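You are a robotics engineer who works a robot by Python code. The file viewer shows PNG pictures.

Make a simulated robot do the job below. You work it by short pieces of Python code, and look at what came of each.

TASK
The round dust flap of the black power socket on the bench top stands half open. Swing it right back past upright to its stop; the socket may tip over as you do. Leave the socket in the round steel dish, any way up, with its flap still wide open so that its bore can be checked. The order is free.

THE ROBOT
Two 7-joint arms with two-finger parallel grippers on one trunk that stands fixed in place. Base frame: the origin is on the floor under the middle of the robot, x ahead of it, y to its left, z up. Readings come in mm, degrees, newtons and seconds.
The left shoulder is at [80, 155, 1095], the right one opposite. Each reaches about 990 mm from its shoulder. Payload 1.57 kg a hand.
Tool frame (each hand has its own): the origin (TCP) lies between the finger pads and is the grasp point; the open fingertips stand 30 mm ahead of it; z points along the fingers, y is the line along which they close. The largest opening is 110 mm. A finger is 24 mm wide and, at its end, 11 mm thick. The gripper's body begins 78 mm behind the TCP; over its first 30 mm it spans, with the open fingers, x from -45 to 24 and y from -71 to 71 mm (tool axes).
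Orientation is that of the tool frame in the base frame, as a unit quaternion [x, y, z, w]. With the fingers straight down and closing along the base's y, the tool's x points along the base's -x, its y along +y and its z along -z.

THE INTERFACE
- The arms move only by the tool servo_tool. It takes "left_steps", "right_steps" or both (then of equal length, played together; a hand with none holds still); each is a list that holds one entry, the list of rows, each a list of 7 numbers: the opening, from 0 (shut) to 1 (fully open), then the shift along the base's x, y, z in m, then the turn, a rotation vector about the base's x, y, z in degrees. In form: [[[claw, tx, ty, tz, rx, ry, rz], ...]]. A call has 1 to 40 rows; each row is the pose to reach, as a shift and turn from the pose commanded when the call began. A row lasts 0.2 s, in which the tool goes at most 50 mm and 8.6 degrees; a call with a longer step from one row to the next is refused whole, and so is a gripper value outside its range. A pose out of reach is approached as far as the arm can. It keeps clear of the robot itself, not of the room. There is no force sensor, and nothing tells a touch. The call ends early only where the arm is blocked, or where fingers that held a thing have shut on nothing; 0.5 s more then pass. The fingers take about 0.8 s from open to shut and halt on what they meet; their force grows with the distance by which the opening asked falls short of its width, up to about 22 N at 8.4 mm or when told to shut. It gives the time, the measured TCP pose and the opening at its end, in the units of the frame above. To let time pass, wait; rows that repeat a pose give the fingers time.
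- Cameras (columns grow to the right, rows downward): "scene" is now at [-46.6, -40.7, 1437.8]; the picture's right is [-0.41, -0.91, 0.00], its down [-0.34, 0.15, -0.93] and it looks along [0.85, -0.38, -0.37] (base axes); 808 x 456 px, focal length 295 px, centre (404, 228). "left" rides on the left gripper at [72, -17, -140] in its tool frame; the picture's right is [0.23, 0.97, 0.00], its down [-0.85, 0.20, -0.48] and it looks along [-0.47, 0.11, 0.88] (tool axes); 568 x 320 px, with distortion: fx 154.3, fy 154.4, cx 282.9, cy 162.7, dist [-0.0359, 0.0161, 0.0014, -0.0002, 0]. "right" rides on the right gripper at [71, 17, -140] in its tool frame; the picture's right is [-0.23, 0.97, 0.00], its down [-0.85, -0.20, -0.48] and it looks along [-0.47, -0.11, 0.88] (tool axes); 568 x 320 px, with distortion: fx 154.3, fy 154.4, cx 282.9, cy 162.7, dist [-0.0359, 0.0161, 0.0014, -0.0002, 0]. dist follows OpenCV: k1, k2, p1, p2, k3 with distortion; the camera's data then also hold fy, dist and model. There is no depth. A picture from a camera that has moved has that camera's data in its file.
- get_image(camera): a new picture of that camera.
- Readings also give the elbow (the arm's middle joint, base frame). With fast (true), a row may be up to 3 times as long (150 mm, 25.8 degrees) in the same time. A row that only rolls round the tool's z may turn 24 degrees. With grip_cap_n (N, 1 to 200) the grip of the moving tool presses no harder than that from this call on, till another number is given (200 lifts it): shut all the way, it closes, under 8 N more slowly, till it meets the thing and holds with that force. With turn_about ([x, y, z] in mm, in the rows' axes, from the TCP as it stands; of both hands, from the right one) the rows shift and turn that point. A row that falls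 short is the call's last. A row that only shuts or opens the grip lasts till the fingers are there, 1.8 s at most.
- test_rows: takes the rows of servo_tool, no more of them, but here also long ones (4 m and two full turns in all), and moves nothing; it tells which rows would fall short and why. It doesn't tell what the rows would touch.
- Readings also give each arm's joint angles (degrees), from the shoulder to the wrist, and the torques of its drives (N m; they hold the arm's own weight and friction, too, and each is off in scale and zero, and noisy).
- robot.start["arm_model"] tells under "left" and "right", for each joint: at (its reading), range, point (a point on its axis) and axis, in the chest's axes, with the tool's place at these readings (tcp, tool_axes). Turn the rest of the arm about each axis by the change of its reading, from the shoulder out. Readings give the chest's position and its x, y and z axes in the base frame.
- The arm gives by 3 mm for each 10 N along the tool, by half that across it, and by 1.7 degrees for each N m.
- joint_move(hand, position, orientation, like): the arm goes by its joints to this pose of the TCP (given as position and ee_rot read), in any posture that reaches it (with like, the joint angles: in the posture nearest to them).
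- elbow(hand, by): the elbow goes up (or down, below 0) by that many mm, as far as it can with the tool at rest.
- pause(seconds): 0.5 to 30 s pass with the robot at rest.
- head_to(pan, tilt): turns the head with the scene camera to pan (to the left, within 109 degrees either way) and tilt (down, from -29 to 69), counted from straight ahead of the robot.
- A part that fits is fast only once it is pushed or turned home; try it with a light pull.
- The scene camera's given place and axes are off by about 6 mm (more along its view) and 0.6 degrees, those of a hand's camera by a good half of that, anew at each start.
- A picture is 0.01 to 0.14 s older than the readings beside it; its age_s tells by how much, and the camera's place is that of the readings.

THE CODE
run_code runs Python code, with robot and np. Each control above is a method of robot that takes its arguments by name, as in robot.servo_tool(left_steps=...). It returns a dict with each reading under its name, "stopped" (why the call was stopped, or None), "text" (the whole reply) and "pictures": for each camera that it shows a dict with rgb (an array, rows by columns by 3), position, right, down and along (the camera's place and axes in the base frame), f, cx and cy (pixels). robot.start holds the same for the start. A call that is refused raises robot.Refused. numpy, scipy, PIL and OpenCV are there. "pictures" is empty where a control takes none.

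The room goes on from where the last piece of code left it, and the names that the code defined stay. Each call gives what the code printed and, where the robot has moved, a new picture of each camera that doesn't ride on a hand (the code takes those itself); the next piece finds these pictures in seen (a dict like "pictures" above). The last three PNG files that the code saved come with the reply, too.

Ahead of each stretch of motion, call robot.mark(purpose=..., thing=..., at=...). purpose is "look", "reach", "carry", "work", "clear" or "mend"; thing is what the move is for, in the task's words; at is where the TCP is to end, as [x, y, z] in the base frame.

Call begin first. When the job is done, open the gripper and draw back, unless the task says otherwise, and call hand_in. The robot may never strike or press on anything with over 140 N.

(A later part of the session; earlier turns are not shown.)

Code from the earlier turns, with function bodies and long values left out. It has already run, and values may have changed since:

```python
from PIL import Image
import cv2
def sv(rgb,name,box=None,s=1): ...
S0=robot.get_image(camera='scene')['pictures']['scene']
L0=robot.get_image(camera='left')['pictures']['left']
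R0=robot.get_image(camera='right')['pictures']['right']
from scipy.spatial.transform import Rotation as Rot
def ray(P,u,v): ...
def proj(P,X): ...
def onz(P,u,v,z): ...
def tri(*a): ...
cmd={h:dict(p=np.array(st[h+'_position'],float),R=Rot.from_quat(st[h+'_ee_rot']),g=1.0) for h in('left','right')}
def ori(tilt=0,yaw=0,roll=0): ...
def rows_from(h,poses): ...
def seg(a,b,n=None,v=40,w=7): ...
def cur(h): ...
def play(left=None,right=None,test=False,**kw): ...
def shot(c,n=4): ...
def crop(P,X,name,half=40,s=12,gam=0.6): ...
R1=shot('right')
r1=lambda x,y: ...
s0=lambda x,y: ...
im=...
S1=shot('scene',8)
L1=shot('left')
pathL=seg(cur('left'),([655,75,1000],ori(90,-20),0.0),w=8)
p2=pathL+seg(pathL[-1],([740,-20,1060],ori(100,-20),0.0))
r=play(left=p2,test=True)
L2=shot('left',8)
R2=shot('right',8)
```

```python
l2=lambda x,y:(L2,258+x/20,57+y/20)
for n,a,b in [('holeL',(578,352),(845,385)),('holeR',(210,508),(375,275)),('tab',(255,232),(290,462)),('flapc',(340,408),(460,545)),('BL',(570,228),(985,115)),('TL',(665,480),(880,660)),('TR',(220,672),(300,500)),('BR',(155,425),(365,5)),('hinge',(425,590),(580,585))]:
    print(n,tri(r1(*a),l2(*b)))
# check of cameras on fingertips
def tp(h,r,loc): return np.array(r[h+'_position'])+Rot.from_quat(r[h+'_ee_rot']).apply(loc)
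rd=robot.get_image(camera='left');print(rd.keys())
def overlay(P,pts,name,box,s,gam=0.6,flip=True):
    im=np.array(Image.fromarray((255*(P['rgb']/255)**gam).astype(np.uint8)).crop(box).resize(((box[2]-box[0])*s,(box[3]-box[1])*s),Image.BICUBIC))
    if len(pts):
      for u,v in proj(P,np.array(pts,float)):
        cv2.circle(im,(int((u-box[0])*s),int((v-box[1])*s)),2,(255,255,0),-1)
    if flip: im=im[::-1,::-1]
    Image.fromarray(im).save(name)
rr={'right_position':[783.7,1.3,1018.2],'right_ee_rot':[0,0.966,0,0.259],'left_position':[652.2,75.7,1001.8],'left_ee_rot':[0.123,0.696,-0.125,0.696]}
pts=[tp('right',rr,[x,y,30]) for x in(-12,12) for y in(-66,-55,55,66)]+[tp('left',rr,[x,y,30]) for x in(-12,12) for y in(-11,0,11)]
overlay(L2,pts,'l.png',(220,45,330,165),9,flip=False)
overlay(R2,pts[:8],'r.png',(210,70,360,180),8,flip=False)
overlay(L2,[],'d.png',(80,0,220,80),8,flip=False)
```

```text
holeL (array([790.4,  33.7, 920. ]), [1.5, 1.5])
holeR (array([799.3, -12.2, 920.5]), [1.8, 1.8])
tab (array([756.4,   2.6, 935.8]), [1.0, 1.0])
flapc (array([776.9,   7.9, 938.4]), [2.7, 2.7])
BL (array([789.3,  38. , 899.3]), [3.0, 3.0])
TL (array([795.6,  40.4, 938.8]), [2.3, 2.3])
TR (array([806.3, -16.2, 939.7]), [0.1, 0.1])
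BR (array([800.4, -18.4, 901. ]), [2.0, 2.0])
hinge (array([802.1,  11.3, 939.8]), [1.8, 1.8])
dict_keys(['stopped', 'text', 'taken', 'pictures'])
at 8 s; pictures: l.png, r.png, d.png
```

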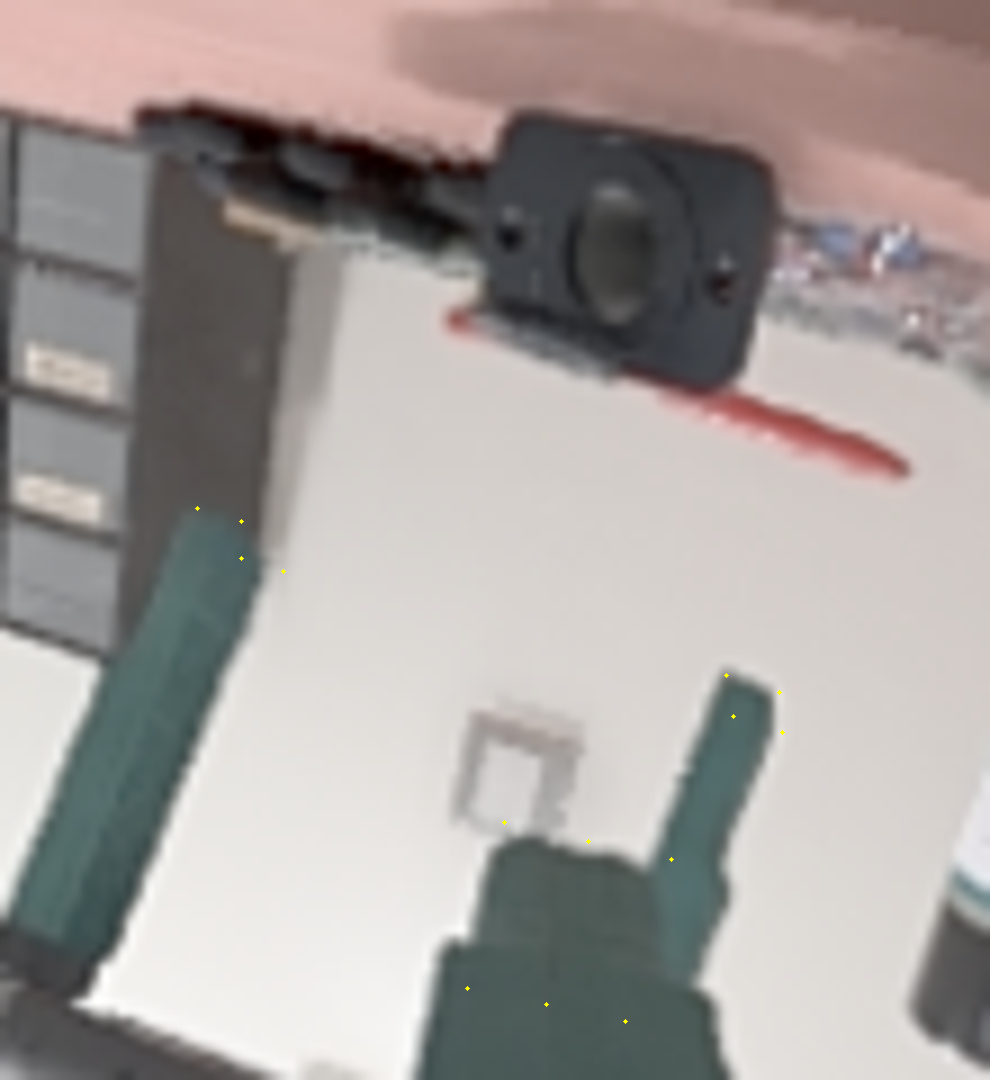

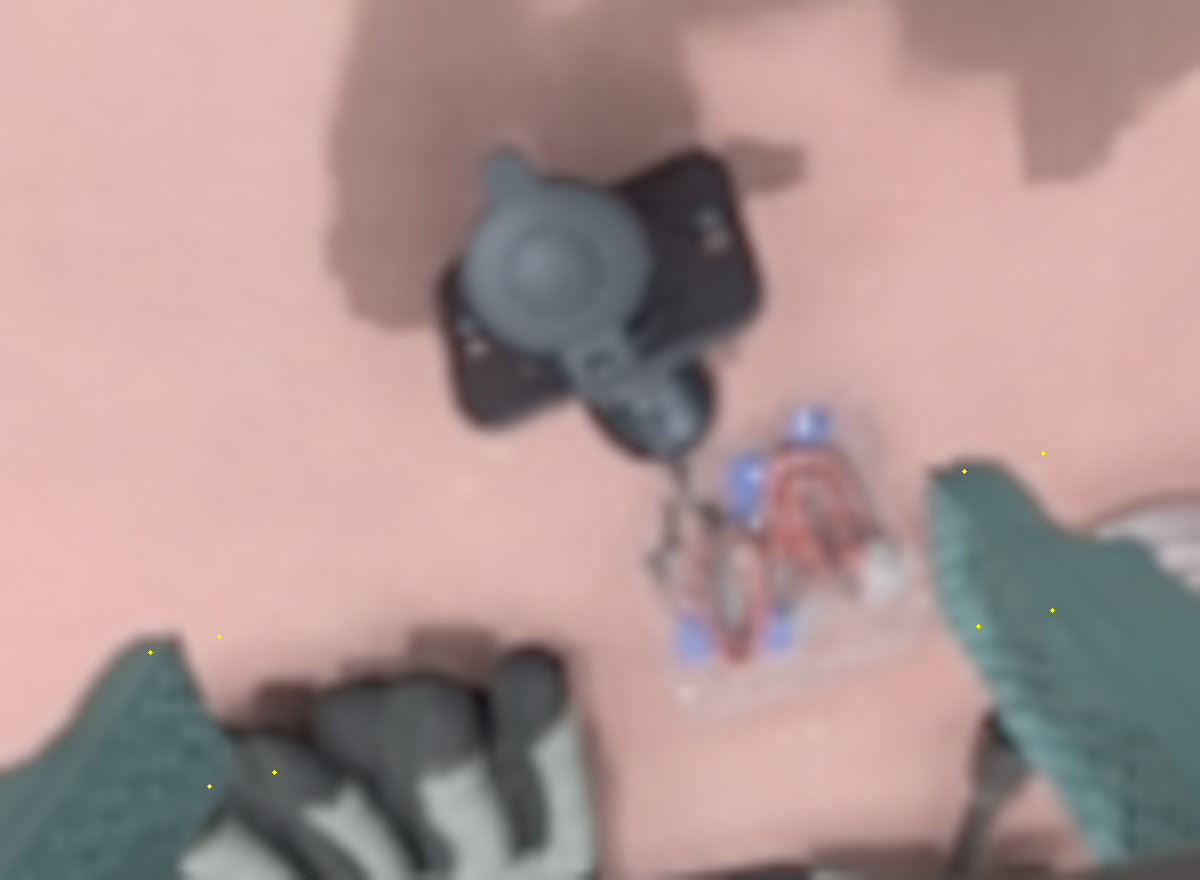

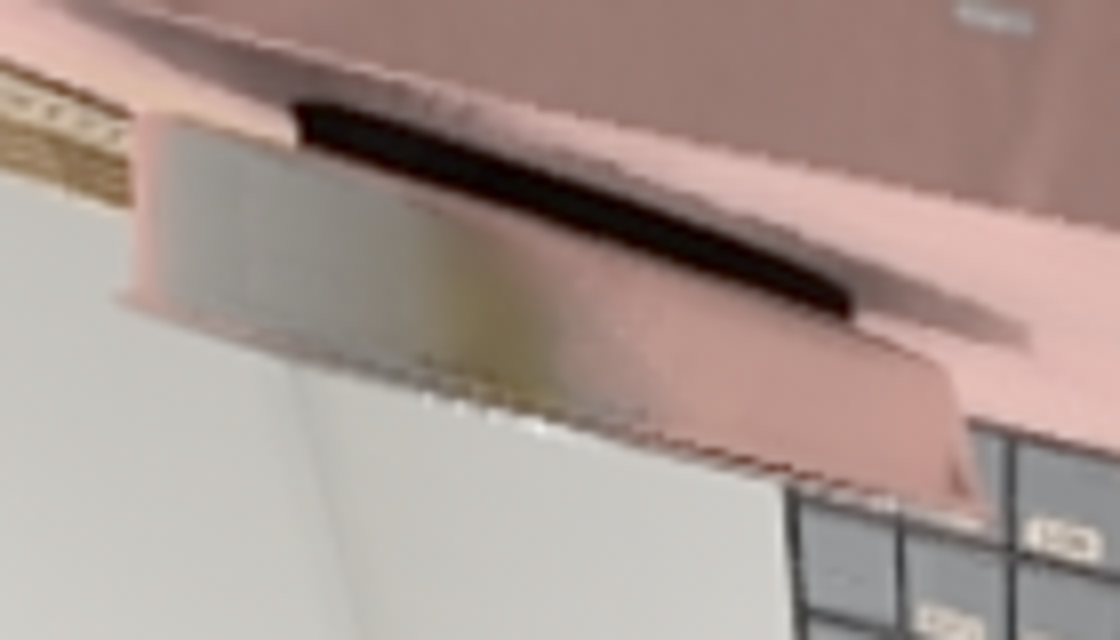

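```python
from scipy.optimize import least_squares
def adj(P,d):
    Q=dict(P);M=np.stack([P['right'],P['down'],P['along']],1)
    Q['position']=np.array(P['position'])+M@d[:3]
    M2=M@Rot.from_rotvec(d[3:6],degrees=True).as_matrix()
    Q['right'],Q['down'],Q['along']=M2.T;return Q
r2=lambda x,y:(R2,210+x/8,70+y/8)
l2b=lambda x,y:(L2,220+x/9,45+y/9)
known=[('r',r2(930,468),tp('right',rr,[12,55,30])),('r',r2(180,635),tp('right',rr,[12,-55,30])),
('l',l2b(565,846),tp('left',rr,[12,0,30])),('l',l2b(722,670),tp('right',rr,[12,55,30])),('l',l2b(772,688),tp('right',rr,[12,66,30])),('l',l2b(187,508),tp('right',rr,[12,-66,30]))]
tracks={'holeL':[('r',r2(708,222)),('l',l2(845,380)),('s',s0(333,513))],
'holeR':[('r',r2(472,332)),('l',l2(375,272)),('s',s0(662,412))],
'tab':[('r',r1(255,232)),('l',l2(290,462)),('s',s0(565,510))],
'flapc':[('r',r1(340,408)),('l',l2(450,535)),('s',s0(520,415))],
'BL':[('r',r1(570,228)),('l',l2(985,115)),('s',s0(325,650))],
'TL':[('r',r1(665,480)),('l',l2(880,660)),('s',s0(270,410))],
'TR':[('r',r1(220,672)),('l',l2(300,500)),('s',s0(675,280))],
'BR':[('r',r1(155,425)),('l',l2(365,5)),('s',s0(730,505))],
'hinge':[('r',r1(425,590)),('l',l2(580,585))],
'blue1':[('r',r1(718,650)),('s',s0(228,400)),('l',l2b(893,245))],
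'tool':[('s',(S0,158.5,373.3)),('l',(L0,309,173.5)),('r',(R0,454.3,125))],
'lab':[('s',(S0,373,313)),('l',(L0,148,143.3)),('r',(R0,285.3,159))],
'card1':[('s',(S0,386.0,241.3)),('l',(L0,100,222.8)),('r',(R1,155,197.5))],
'card2':[('s',(S0,414.3,267.8)),('l',(L0,64,164.3))],
'dish':[('r',(R1,113.5,121)),('s',(S0,353,284)),('l',(L0,145.5,174))]}
names=list(tracks);ix={'r':0,'l':6,'s':12}
def res(x):
    o=[]
    for c,(P,u,v),X in known: o+=list((proj(adj(P,x[ix[c]:ix[c]+6]),X)[0]-[u,v])/0.6)
    for i,n in enumerate(names):
        for c,(P,u,v) in tracks[n]: o+=list((proj(adj(P,x[ix[c]:ix[c]+6]),x[18+3*i:21+3*i])[0]-[u,v])/0.8)
    o+=list(x[:18]/np.array(([3]*3+[.4]*3)*2+[6]*3+[.6]*3))
    return np.array(o)
x0=np.concatenate([np.zeros(18)]+[tri(*[o for c,o in tracks[n]])[0] for n in names])
sol=least_squares(res,x0,loss='soft_l1');cal={'right':sol.x[:6],'left':sol.x[6:12],'scene':sol.x[12:18]}
print(cal,np.abs(sol.fun).max(),sol.cost)
F={n:sol.x[18+3*i:21+3*i] for i,n in enumerate(names)}
for n in F: print(n,F[n])
R2c=adj(R2,cal['right']);L2c=adj(L2,cal['left']);S0c=adj(S0,cal['scene'])
t=np.linspace(0,2*np.pi,40)
def circ(c,r,z): return [[c[0]+r*np.cos(a),c[1]+r*np.sin(a),z] for a in t]
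pts=circ(F['dish'],75,938)+circ(F['dish'],64,911)
overlay(R2c,pts,'r.png',(0,40,200,180),5);overlay(L2c,pts,'l.png',(80,0,220,80),7);overlay(S0c,pts,'s.png',(320,255,390,305),12,flip=False)
```

```text
{'right': array([ 4.124, -0.174,  0.849, -0.155,  0.407, -0.2  ]), 'left': array([ 1.454, -0.736,  1.51 , -0.08 ,  0.002,  0.266]), 'scene': array([-1.042,  1.176,  1.285, -0.419,  0.056, -0.019])} 2.047952213105191 10.76498792576252
holeL [790.559  36.816 920.346]
holeR [800.984  -8.262 920.596]
tab [758.008   5.97  935.667]
flapc [778.327  10.582 938.359]
BL [790.191  41.674 900.245]
TL [796.434  43.602 939.237]
TR [808.67  -12.464 939.354]
BR [802.058 -14.772 901.369]
hinge [803.311  14.83  940.201]
blue1 [861.29   54.14  903.332]
tool [701.41  291.281 822.221]
lab [ 700.511 -269.373  826.289]
card1 [1041.836 -448.203  898.811]
card2 [ 780.767 -455.236  904.23 ]
dish [ 760.712 -226.185  910.787]
at 8 s; pictures: r.png, l.png, s.png
```

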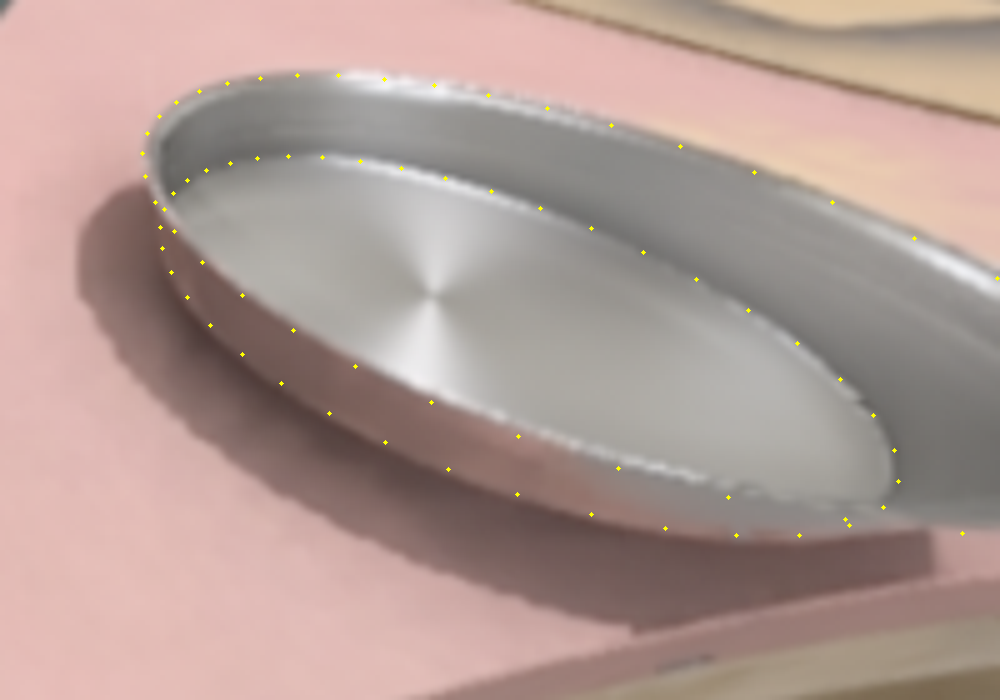

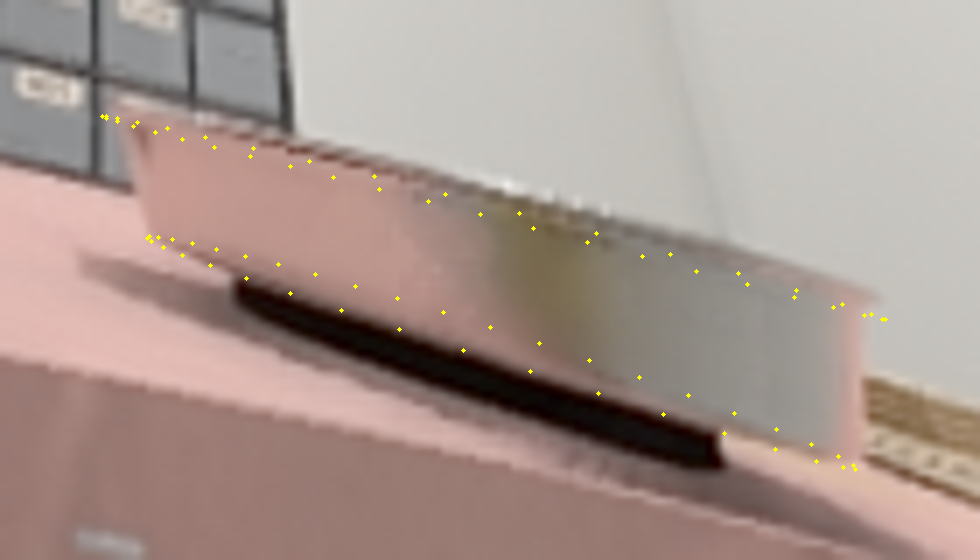

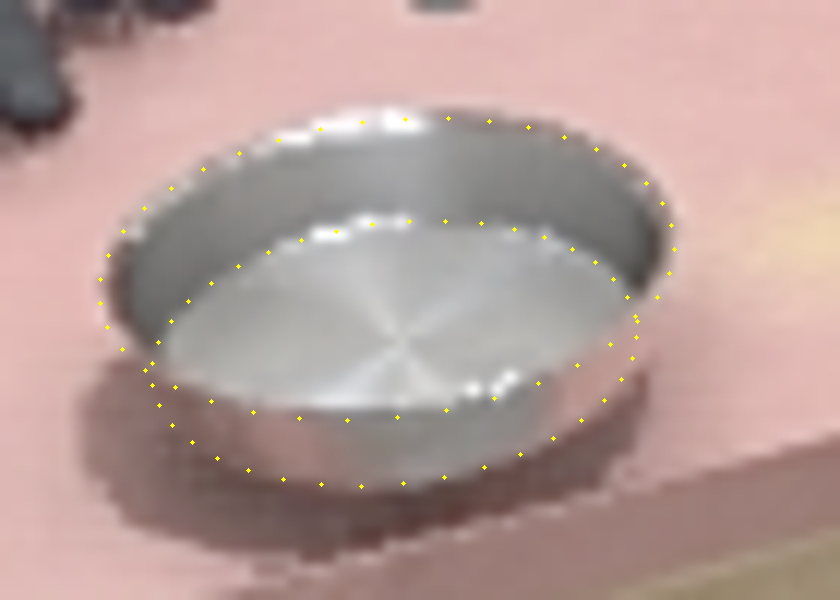

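```python
off={'right':np.array(rr['right_position'])-cmd['right']['p'],'left':np.array(rr['left_position'])-cmd['left']['p']}
print(off)
G=np.array([796.3,14.0,938.5])-off['right'];RG=ori(12,12.3)
p0,Ra,g0=cur('right');n=8;path=[]
sm=lambda t:(lambda t:0.4*t+0.6*(3*t*t-2*t**3))(min(1,max(0,t)))
rv=(RG*Ra.inv()).as_rotvec()
for i in range(1,n+1):
    a=sm(i/n);b=sm(i/4)
    p=p0+(G-p0)*a;p[1]=p0[1]+(G[1]-p0[1])*b
    path.append((p,Rot.from_rotvec(rv*b)*Ra,1-0.27*a))
robot.mark(purpose='reach',thing='black power socket',at=[796,14,938])
r=play(right=path)
R3=adj(shot('right'),cal['right']);L3=adj(shot('left'),cal['left'])
pts=[F[k] for k in('holeL','holeR','tab','BL','TL','TR','BR')]
overlay(R3,pts,'r.png',(210,80,360,200),7);overlay(L3,pts,'l.png',(240,45,340,125),10)
```

```text
{'right': array([-1.3,  1.3,  3.2]), 'left': array([-2.8,  0.7,  1.8])}
stopped None
time_s: 9.9
left_position: [652.3, 75.4, 1001.9]
left_ee_rot: [0.123, 0.696, -0.125, 0.696]
left_opening: 0.0
left_joint angles: [-6.5, 44.1, -10.5, 135.8, -21.2, -89.3, -1.6]
left_joint torques: [-3.07, -17.93, -0.3, -1.85, 0.01, -1.25, -0.04]
left_elbow: [378.4, 168.7, 1350.6]
right_position: [797.1, 12.8, 935.9]
right_ee_rot: [-0.106, 0.989, 0.011, 0.103]
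right_opening: 82.0
right_joint angles: [-10.9, 58.8, 7.0, 57.1, -18.2, 55.6, 10.1]
right_joint torques: [-4.57, -32.26, 1.95, -8.4, 0.03, -0.2, 0.17]
right_elbow: [426.7, -110.6, 1274.8]
right joints allow a turn about the tool's z of: [190.0, -200.0]
chest position: [85.8, 1.2, 1094.7]
chest axes: [[1.0, 0.0, -0.004], [0.0, 1.0, -0.0003], [0.004, 0.0003, 1.0]]
head pan, tilt: [-24.3, 21.7]
at 10 s; pictures: scene, r.png, l.png
```

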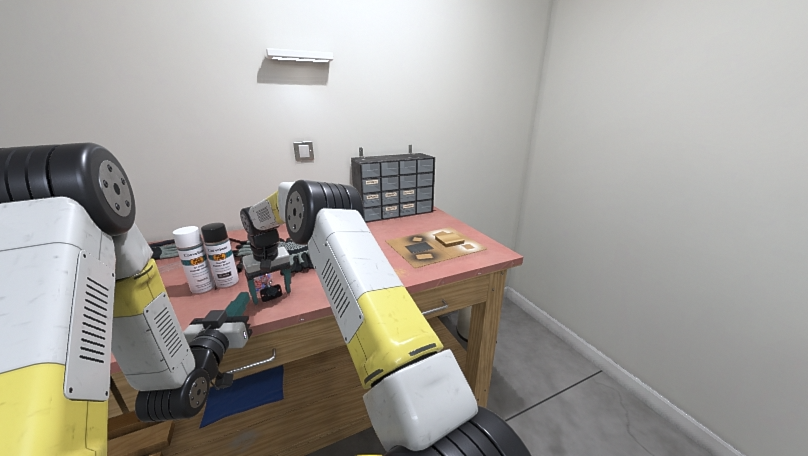

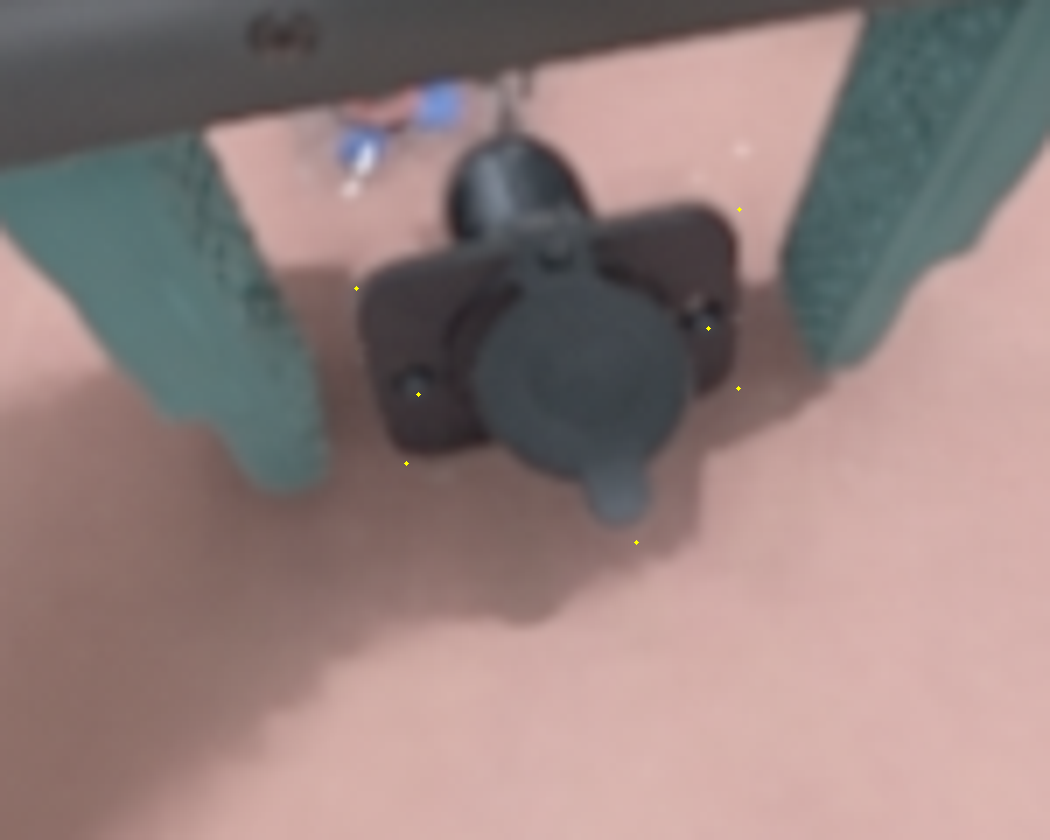

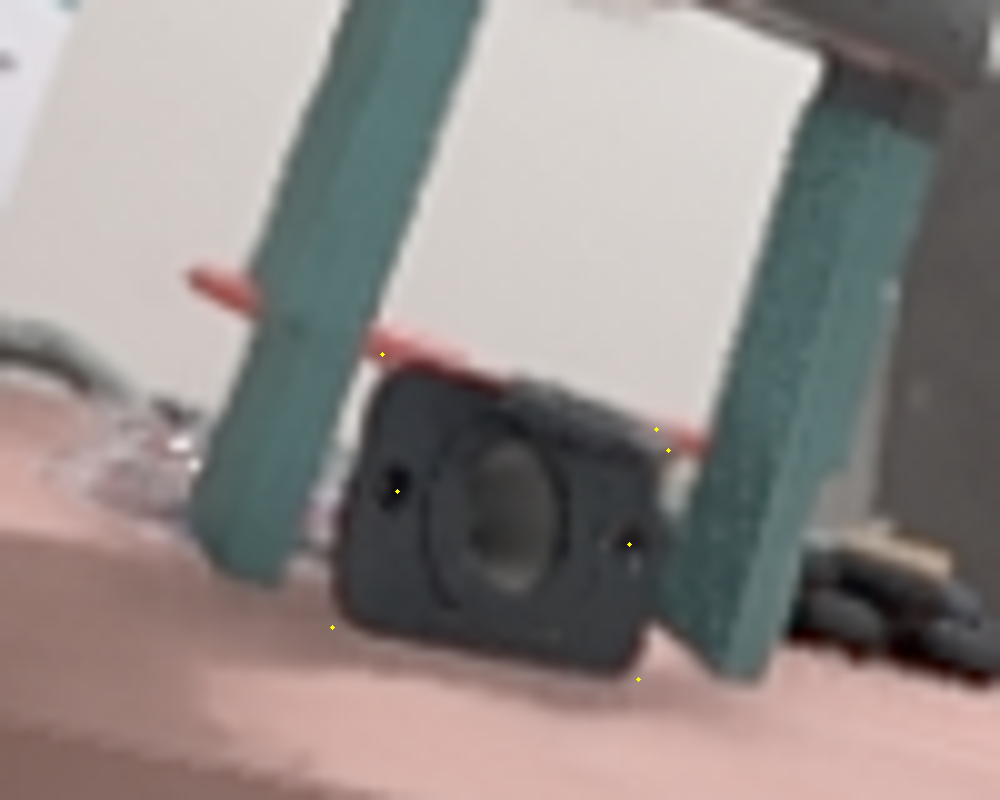

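```python
p,R,g=cur('right')
r=play(right=[(p,R,0.0)],grip_cap_n=8)
if 50<r['right_opening']<62:
    robot.mark(purpose='carry',thing='black power socket',at=[750,0,1030])
    W=np.array([750,0,1030.]);RW=ori(12,-15);rv=(RW*R.inv()).as_rotvec();n=8;path=[]
    for i in range(1,n+1):
        a=sm(i/6.5);b=sm((i-1.3)/(n-1.3));q=p+(W-p)*b;q[2]=p[2]+(W[2]-p[2])*a
        path.append((q,Rot.from_rotvec(rv*b)*R,0.0))
    r=play(right=path)
R4=adj(shot('right',8),cal['right']);L4=adj(shot('left',8),cal['left'])
overlay(R4,[],'r.png',(210,80,360,200),7);overlay(L4,[],'l.png',(220,80,320,160),10)
```

```text
stopped None
time_s: 12.0
left_position: [652.4, 75.3, 1001.9]
left_ee_rot: [0.123, 0.696, -0.125, 0.696]
left_opening: 0.0
left_joint angles: [-6.5, 44.1, -10.5, 135.8, -21.2, -89.3, -1.6]
left_joint torques: [-3.3, -18.23, -0.22, -1.84, 0.04, -1.24, -0.05]
left_elbow: [378.4, 168.7, 1350.6]
right_position: [796.7, 12.9, 935.9]
right_ee_rot: [-0.106, 0.989, 0.012, 0.103]
right_opening: 60.0
right_joint angles: [-11.0, 58.6, 6.9, 57.3, -18.2, 55.5, 10.2]
right_joint torques: [-5.03, -32.16, 2.0, -9.0, 0.04, -0.09, 0.18]
right_elbow: [423.8, -111.3, 1274.6]
right joints allow a turn about the tool's z of: [190.0, -200.0]
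chest position: [85.8, 1.2, 1094.7]
chest axes: [[1.0, 0.0, -0.004], [0.0, 1.0, -0.0003], [0.004, 0.0003, 1.0]]
head pan, tilt: [-24.3, 21.7]
stopped None
time_s: 14.0
left_position: [652.3, 75.4, 1001.9]
left_ee_rot: [0.121, 0.696, -0.125, 0.697]
left_opening: 0.0
left_joint angles: [-6.5, 44.2, -10.5, 135.8, -21.3, -89.3, -1.5]
left_joint torques: [-3.28, -18.07, -0.27, -1.6, 0.04, -1.17, -0.03]
left_elbow: [378.4, 168.7, 1350.6]
right_position: [747.1, -0.2, 1029.8]
right_ee_rot: [0.129, 0.986, -0.013, 0.106]
right_opening: 60.0
right_joint angles: [-18.5, 45.9, -1.8, 66.8, -16.0, 60.2, 38.4]
right_joint torques: [-3.67, -28.62, 1.67, -9.21, 0.05, -0.08, 0.11]
right_elbow: [371.1, -98.1, 1352.7]
right joints allow a turn about the tool's z of: [160.0, -230.0]
chest position: [85.5, 1.2, 1094.7]
chest axes: [[1.0, 0.0, -0.0037], [0.0, 1.0, -0.0004], [0.0037, 0.0004, 1.0]]
head pan, tilt: [-24.3, 21.7]
at 14 s; pictures: scene, r.png, l.png
```

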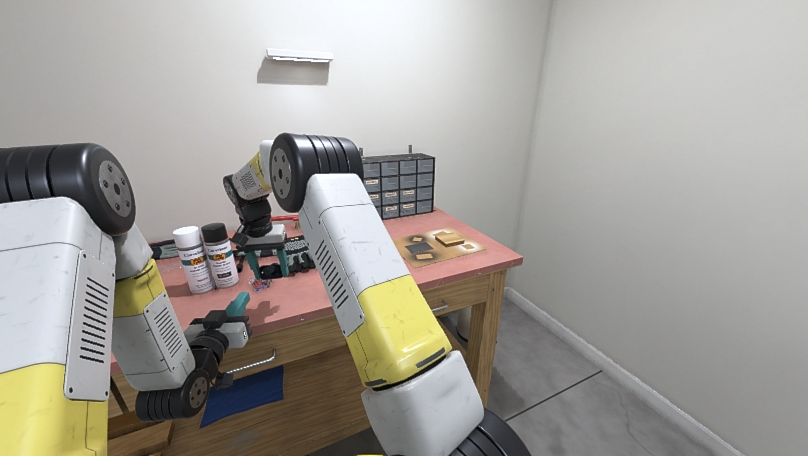

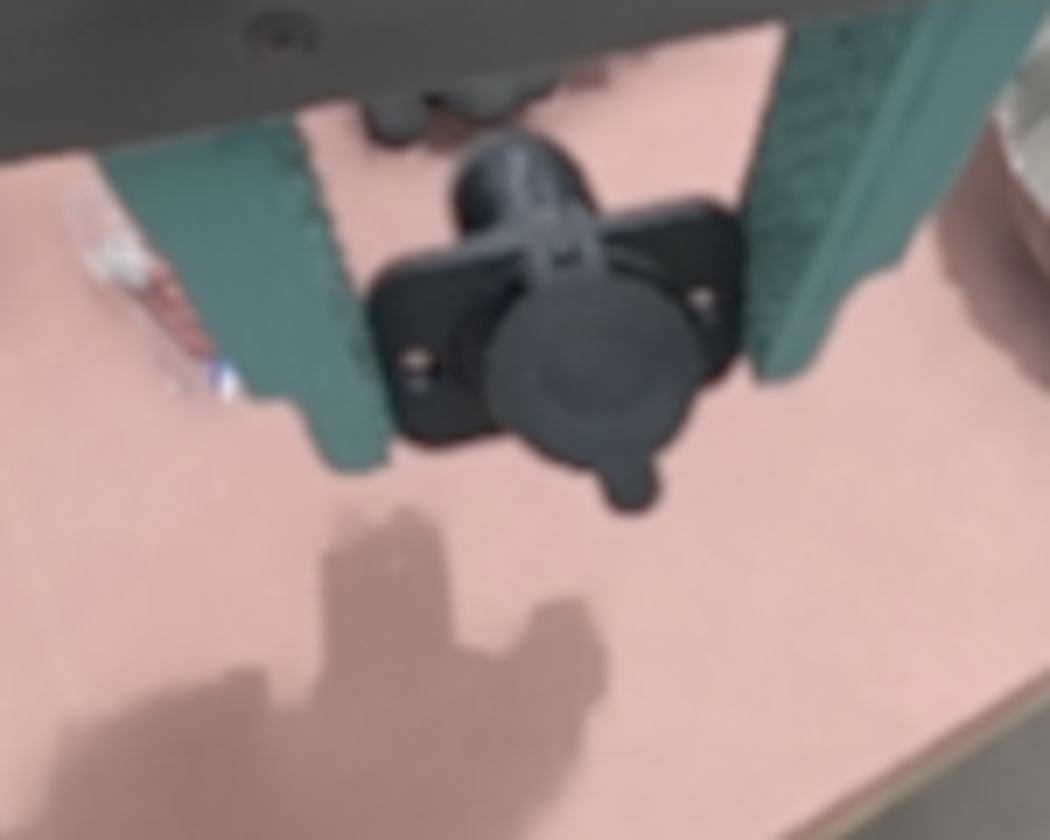

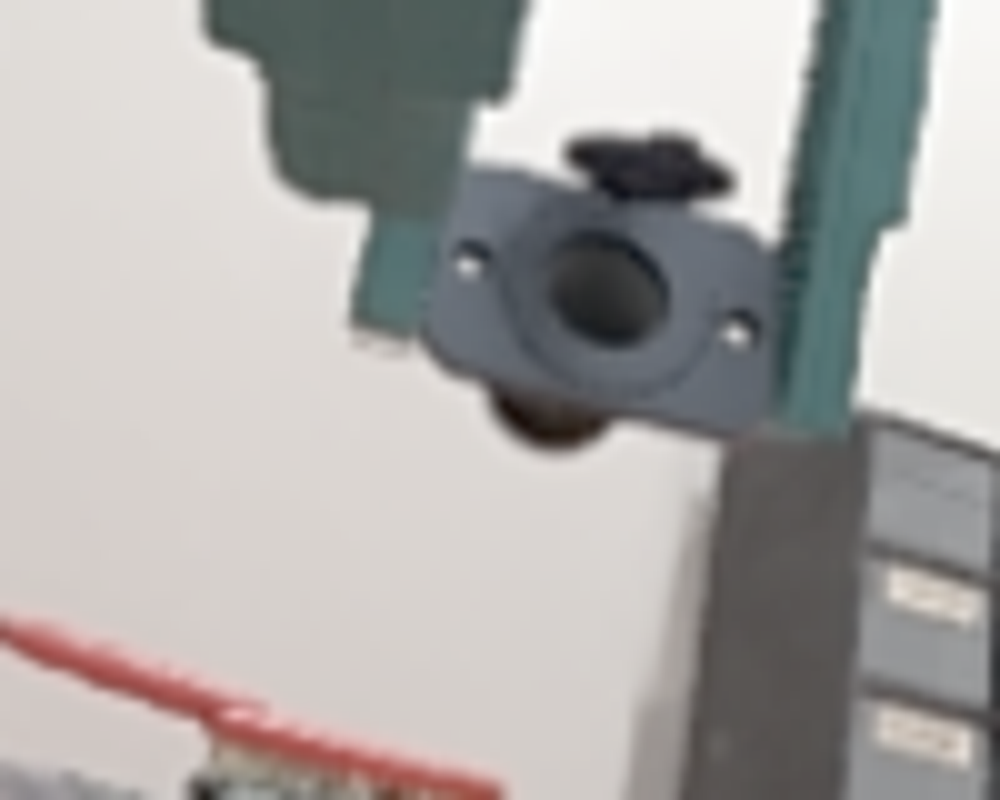

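```python
O=np.array([747.1,-0.2,1029.8]);Mw=Rot.from_euler('z',-15,degrees=True)
loc=lambda X:Mw.inv().apply(np.array(X)-O);wor=lambda x:O+Mw.apply(x)
fr=lambda P,x,y:(P,360-x/7,200-y/7);fl=lambda P,x,y:(P,320-x/10,160-y/10)
G4={}
for n,a,b in [('holeL',(419,372),(471,256)),('holeR',(703,308),(741,325)),('tab',(636,515),(675,135)),('flapc',(595,368),(651,166)),('flapL',(489,392),(567,150)),('flapR',(701,343),(735,182)),('hinge',(563,238),(618,188)),('TL',(358,275),(452,150)),('TR',(742,190),(785,238)),('BL',(403,456),(415,365)),('BR',(745,378),(775,445)),('barrelend',(521,195),(553,385))]:
    X,e=tri(fr(R4,*a),fl(L4,*b));G4[n]=X;print(n,loc(X),e)
print('left tip',loc(tp('left',r,[0,0,30])),'cams',loc(R4['position']),loc(L4['position']))
overlay(R4,[],'r.png',(255,120,305,190),16,0.45);overlay(L4,[],'l.png',(238,112,282,152),24,0.5)
```

```text
holeL [  2.326  26.091 -13.3  ] [0.3, 0.3]
holeR [  3.136 -20.59  -13.5  ] [1.0, 1.0]
tab [-35.844   2.405   0.2  ] [0.2, 0.2]
flapc [-15.095   1.856   3.2  ] [0.7, 0.7]
flapL [-14.899  16.196   2.5  ] [1.0, 1.0]
flapR [-15.168 -12.553   4.   ] [0.3, 0.3]
hinge [5.93 2.21 6.8 ] [0.2, 0.2]
TL [ 6.88  32.281  6.5  ] [0.4, 0.4]
TR [  8.736 -27.579   6.   ] [1.4, 1.4]
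BL [  1.044  31.649 -34.1  ] [0.5, 0.5]
BR [  0.839 -28.245 -32.7  ] [0.6, 0.6]
barrelend [ 42.531   2.389 -20.7  ] [0.1, 0.1]
left tip [-81.252  45.858 -27.829] cams [-96.606  21.718 123.043] [-249.881   45.339  -98.559]
at 14 s; pictures: r.png, l.png
```

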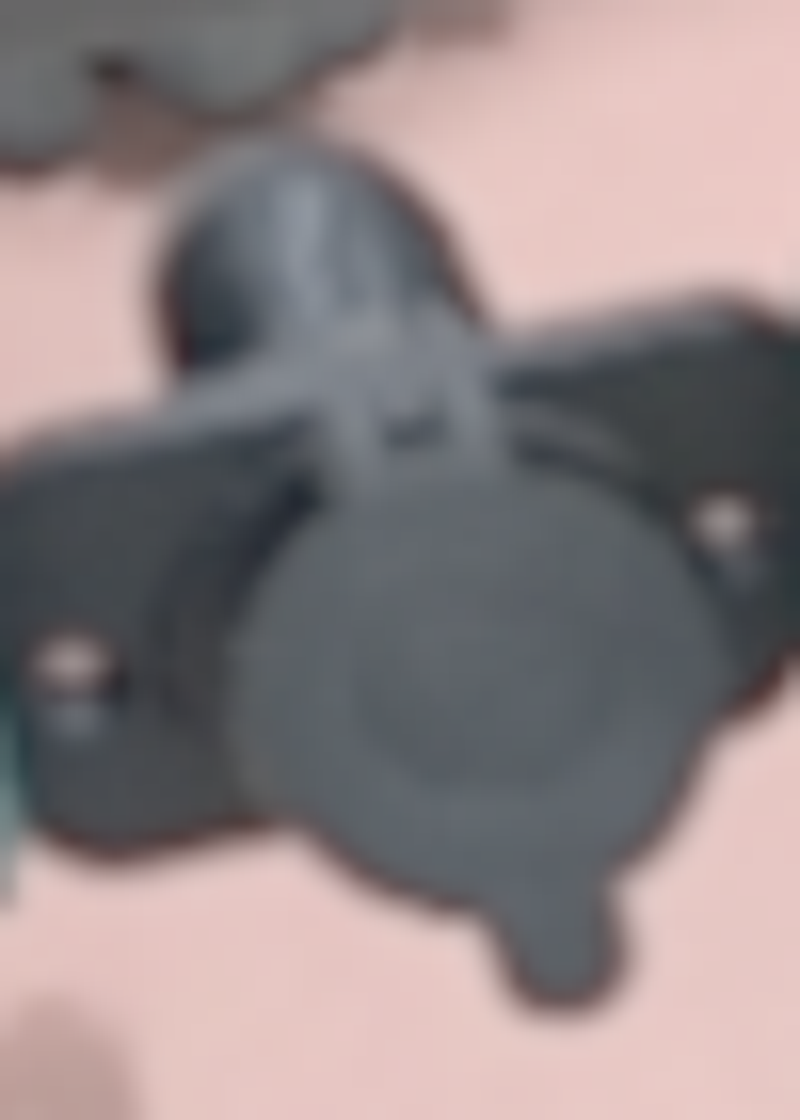

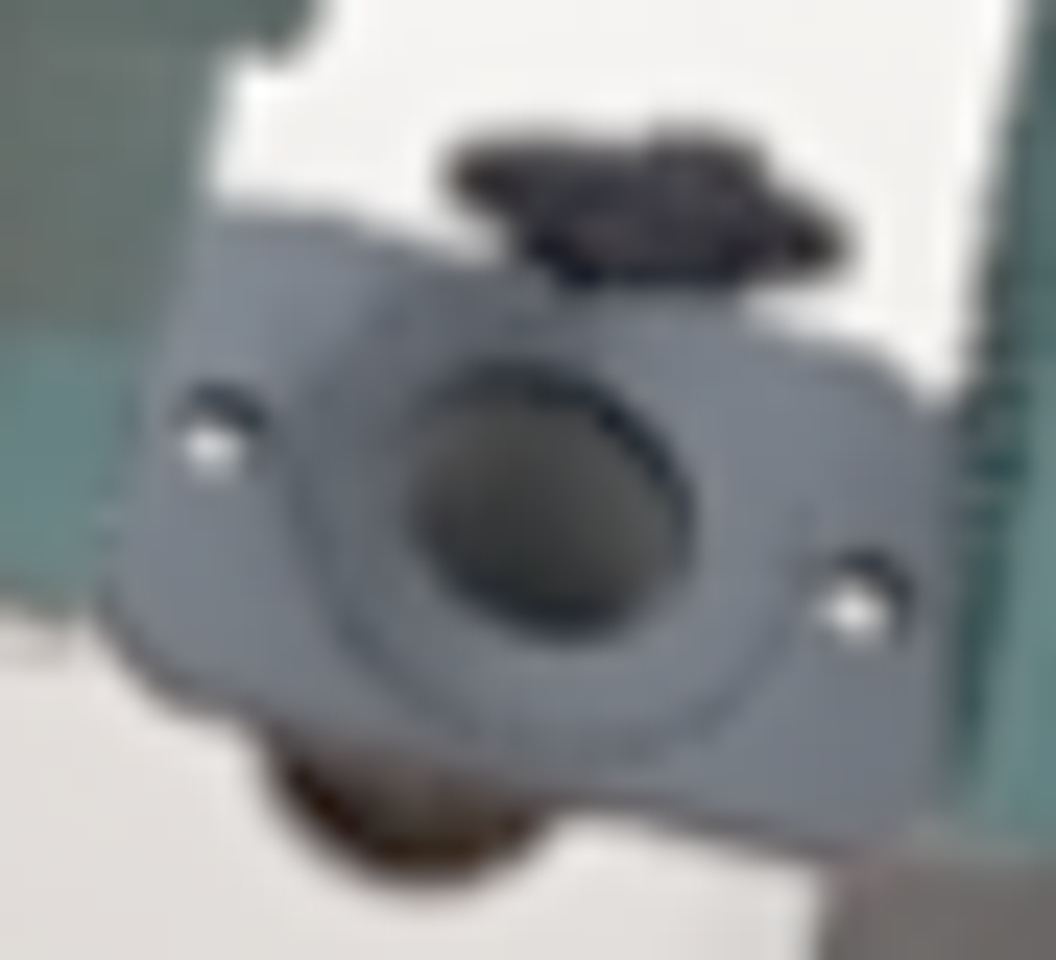

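```python
H=np.array([3,5.5]);RL=ori(100,-15)
up=np.array([-np.sin(np.radians(10)),np.cos(np.radians(10))]);fw=np.array([up[1],-up[0]])
def cpt(phi,r_,d=5):
    f=np.radians(phi);return H+r_*np.array([-np.cos(f),np.sin(f)])+d*np.array([-np.sin(f),-np.cos(f)])
def tcpT(T,y=1.0):
    c=np.array(T)-11.5*up-30*fw;return wor([c[0],y,c[1]])
offL=np.array([-2,0.4,0.5])
A1=tcpT([-21,-10])-offL
path=seg(cur('left'),(A1,RL,0.0),n=6)
for T in ([-19.5,-4],cpt(2,22),cpt(12,23),cpt(22,23.5),cpt(30,24)): path.append((tcpT(T)-offL,RL,0.0))
robot.mark(purpose='work',thing='dust flap',at=list(map(float,path[-1][0].round())))
def brief(r):
    print({k:r[k] for k in('stopped','left_position','right_position','right_opening','right_ee_rot','left_ee_rot')})
import io,contextlib
def q(**k):
    with contextlib.redirect_stdout(io.StringIO()): r=play(**k)
    brief(r);return r
def look(r):
    Rr=adj(shot('right',6),cal['right']);Ll=adj(shot('left',6),cal['left'])
    pts=[G4[k] for k in('holeL','holeR','TL','TR','BL','BR','barrelend')]+[wor([cpt(f,39.2,0)[0],2.4,cpt(f,39.2,0)[1]]) for f in range(0,151,10)]
    overlay(Rr,pts,'r.png',(230,105,340,215),9)
    u,v=proj(Ll,wor([0,0,5]))[0].astype(int);overlay(Ll,pts,'l.png',(u-50,v-50,u+50,v+50),9)
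    print('T',loc(tp('left',r,[-11.5,0,30])),'B',loc(tp('left',r,[11.5,0,30])))
    return Rr,Ll
r=q(left=path);R5,L5=look(r)
```

```text
{'stopped': None, 'left_position': [701.4, 14.1, 1025.3], 'right_position': [747.3, -0.6, 1029.3], 'right_opening': 60.0, 'right_ee_rot': [0.128, 0.986, -0.013, 0.105], 'left_ee_rot': [0.083, 0.637, -0.101, 0.76]}
T [-20.32    2.017  12.074] B [-16.294   1.959 -10.57 ]
at 17 s; pictures: scene, r.png, l.png
```

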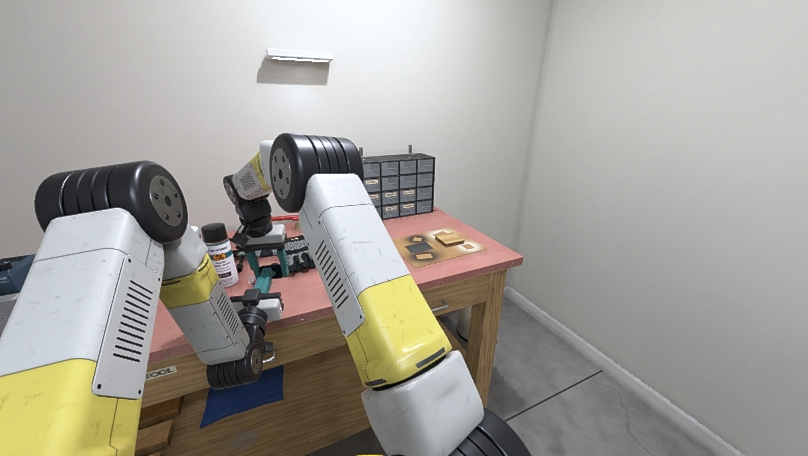

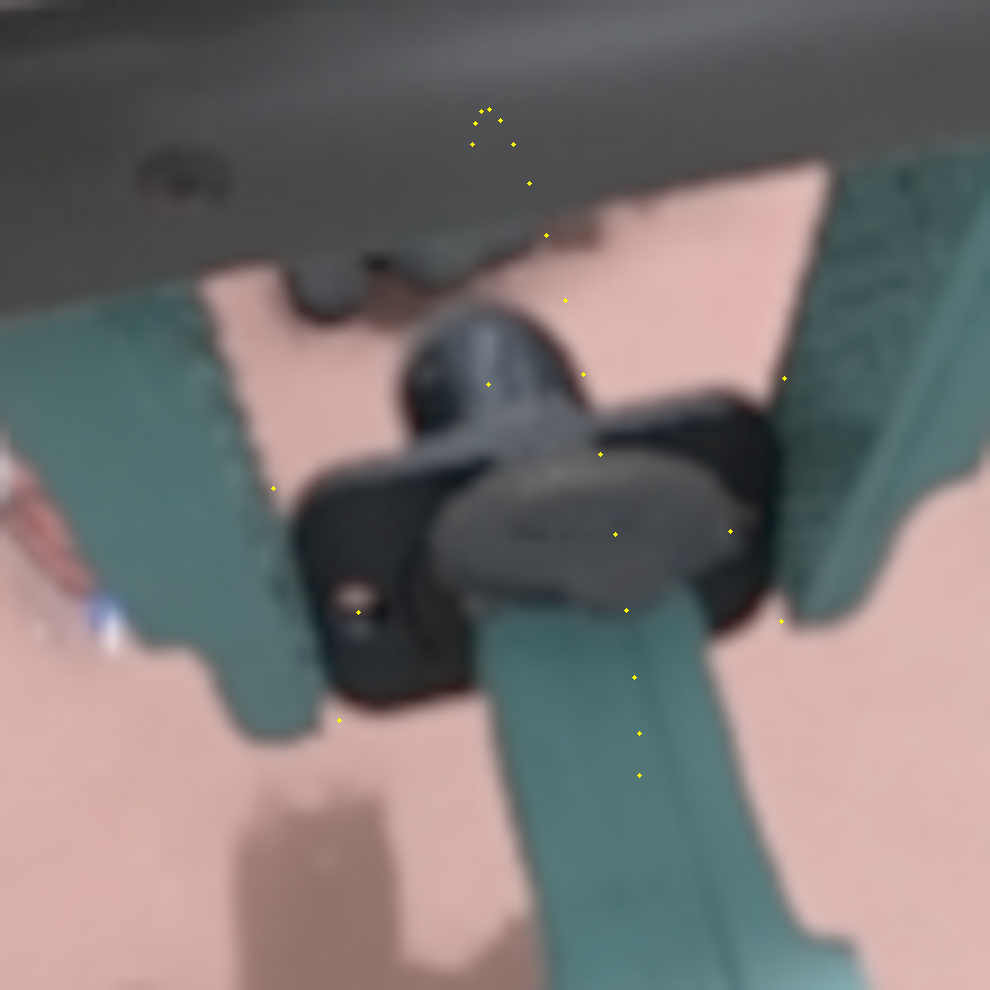

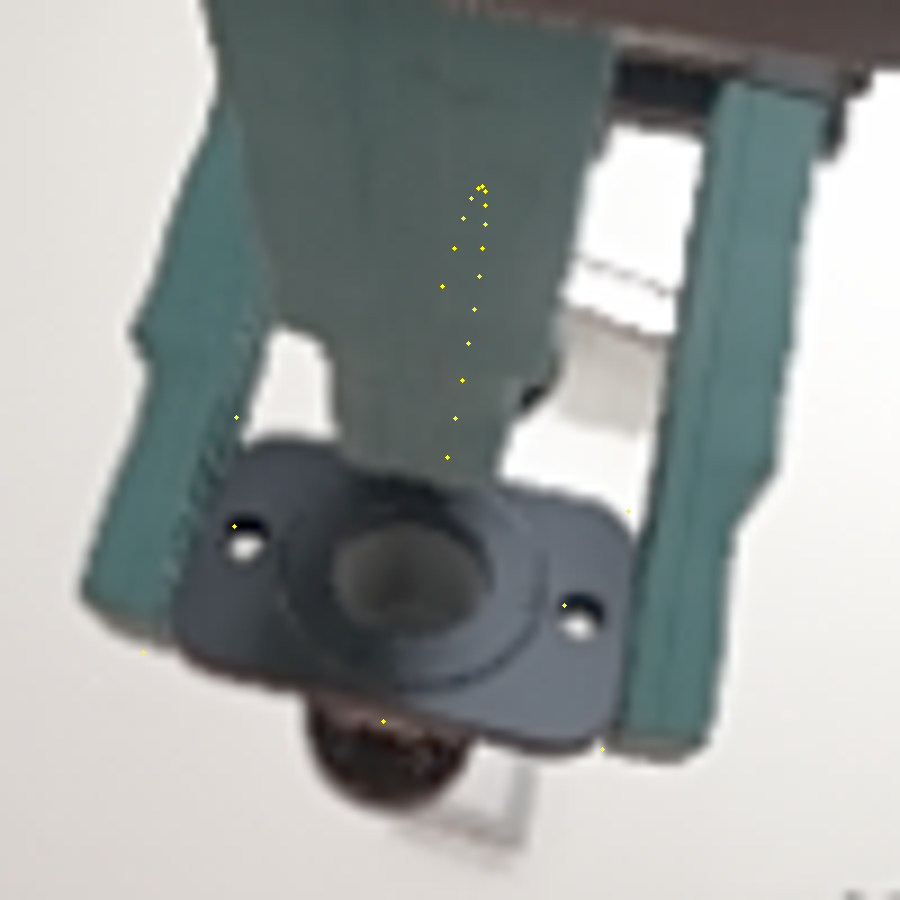

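```python
path=[(tcpT(T,0.5)-offL,RL,0.0) for T in (cpt(38,24.5),cpt(47,25.5),cpt(56,27),cpt(62,28))]
robot.mark(purpose='work',thing='dust flap',at=list(map(float,path[-1][0].round())))
r=q(left=path);R6,L6=look(r)
```

```text
{'stopped': None, 'left_position': [707.6, 13.4, 1040.7], 'right_position': [747.3, -0.7, 1029.4], 'right_opening': 60.0, 'right_ee_rot': [0.128, 0.986, -0.013, 0.105], 'left_ee_rot': [0.083, 0.637, -0.101, 0.76]}
T [-14.151   2.946  27.474] B [-10.124   2.887   4.83 ]
at 18 s; pictures: scene, r.png, l.png
```

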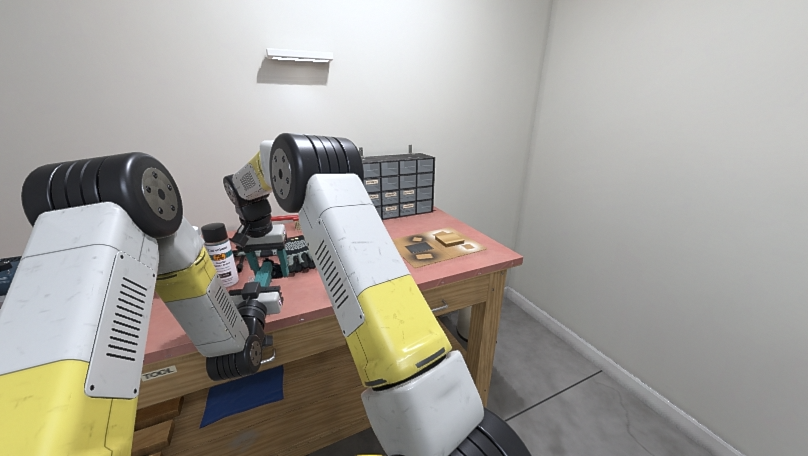

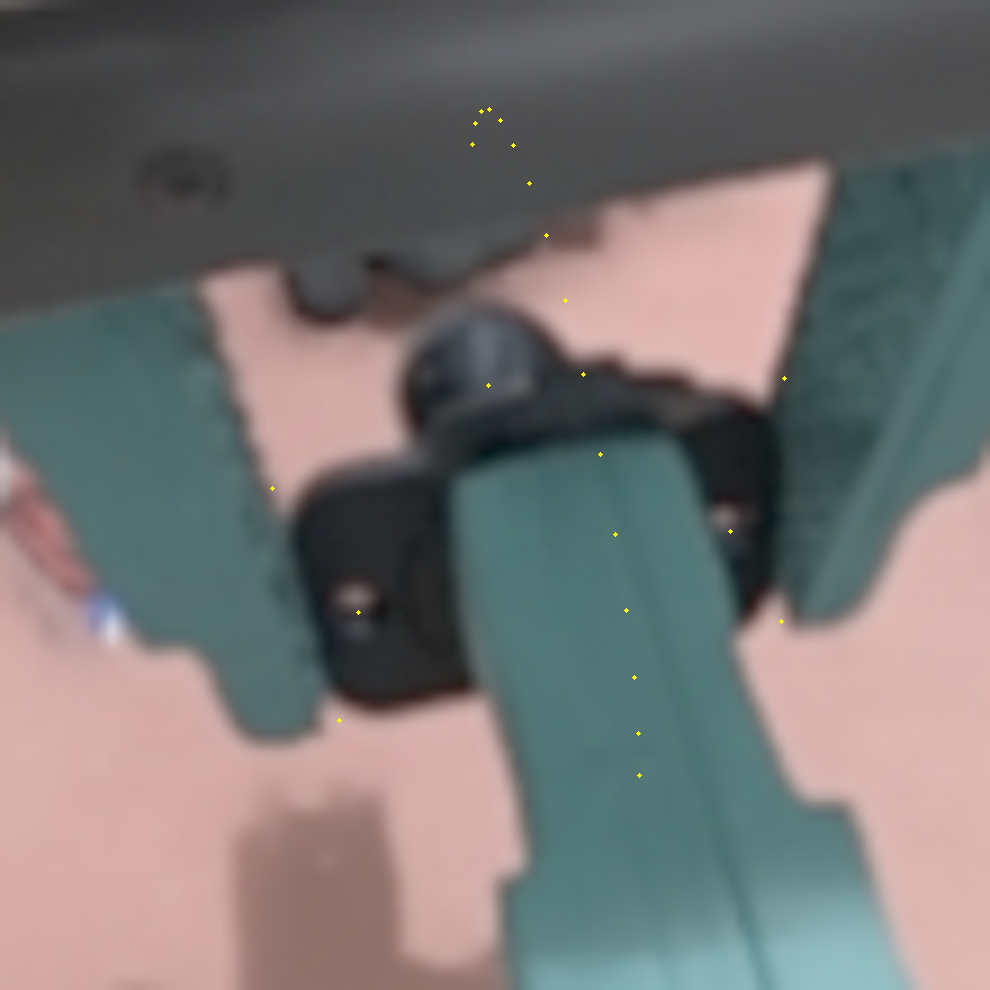

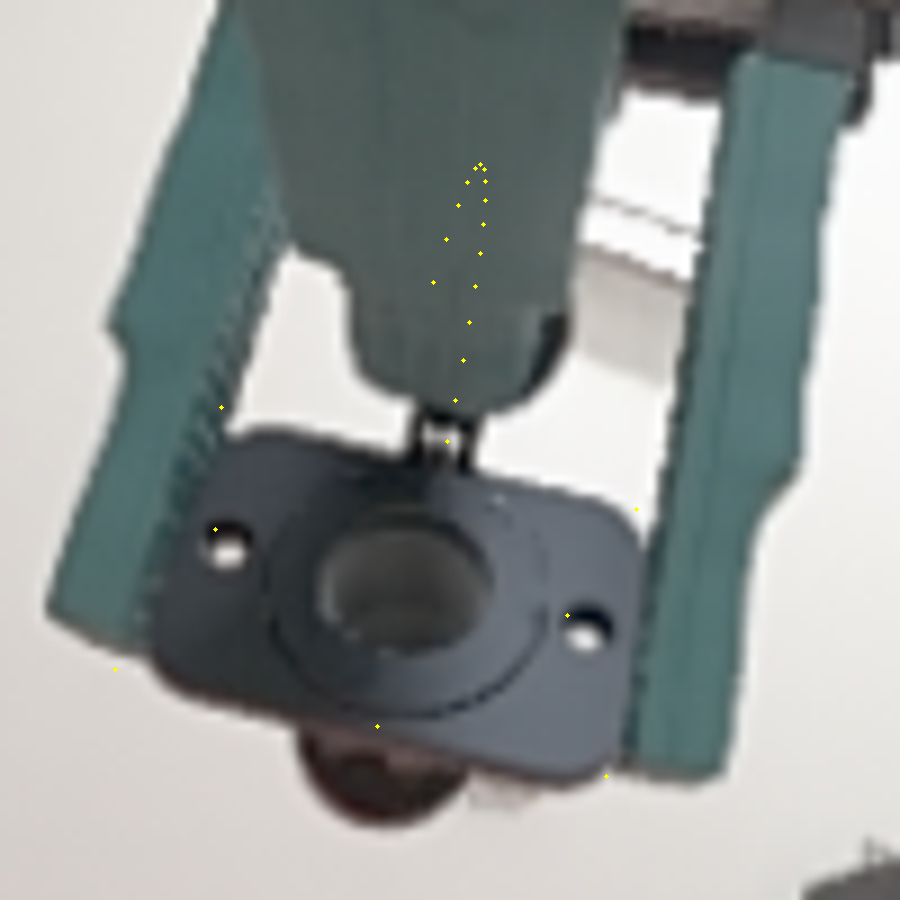

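```python
path=[(tcpT(T,0)-offL,RL,0.0) for T in ([-12.5,33],[-10.5,38.5],[-8.3,43],cpt(90,17)+23*up)]
robot.mark(purpose='work',thing='dust flap',at=list(map(float,path[-1][0].round())))
r=q(left=path);R7,L7=look(r)
```

```text
{'stopped': None, 'left_position': [714.3, 10.9, 1057.5], 'right_position': [747.6, -0.7, 1029.7], 'right_opening': 59.8, 'right_ee_rot': [0.128, 0.986, -0.013, 0.105], 'left_ee_rot': [0.083, 0.637, -0.101, 0.76]}
T [-7.032  2.265 44.274] B [-3.005  2.207 21.63 ]
at 19 s; pictures: scene, r.png, l.png
```

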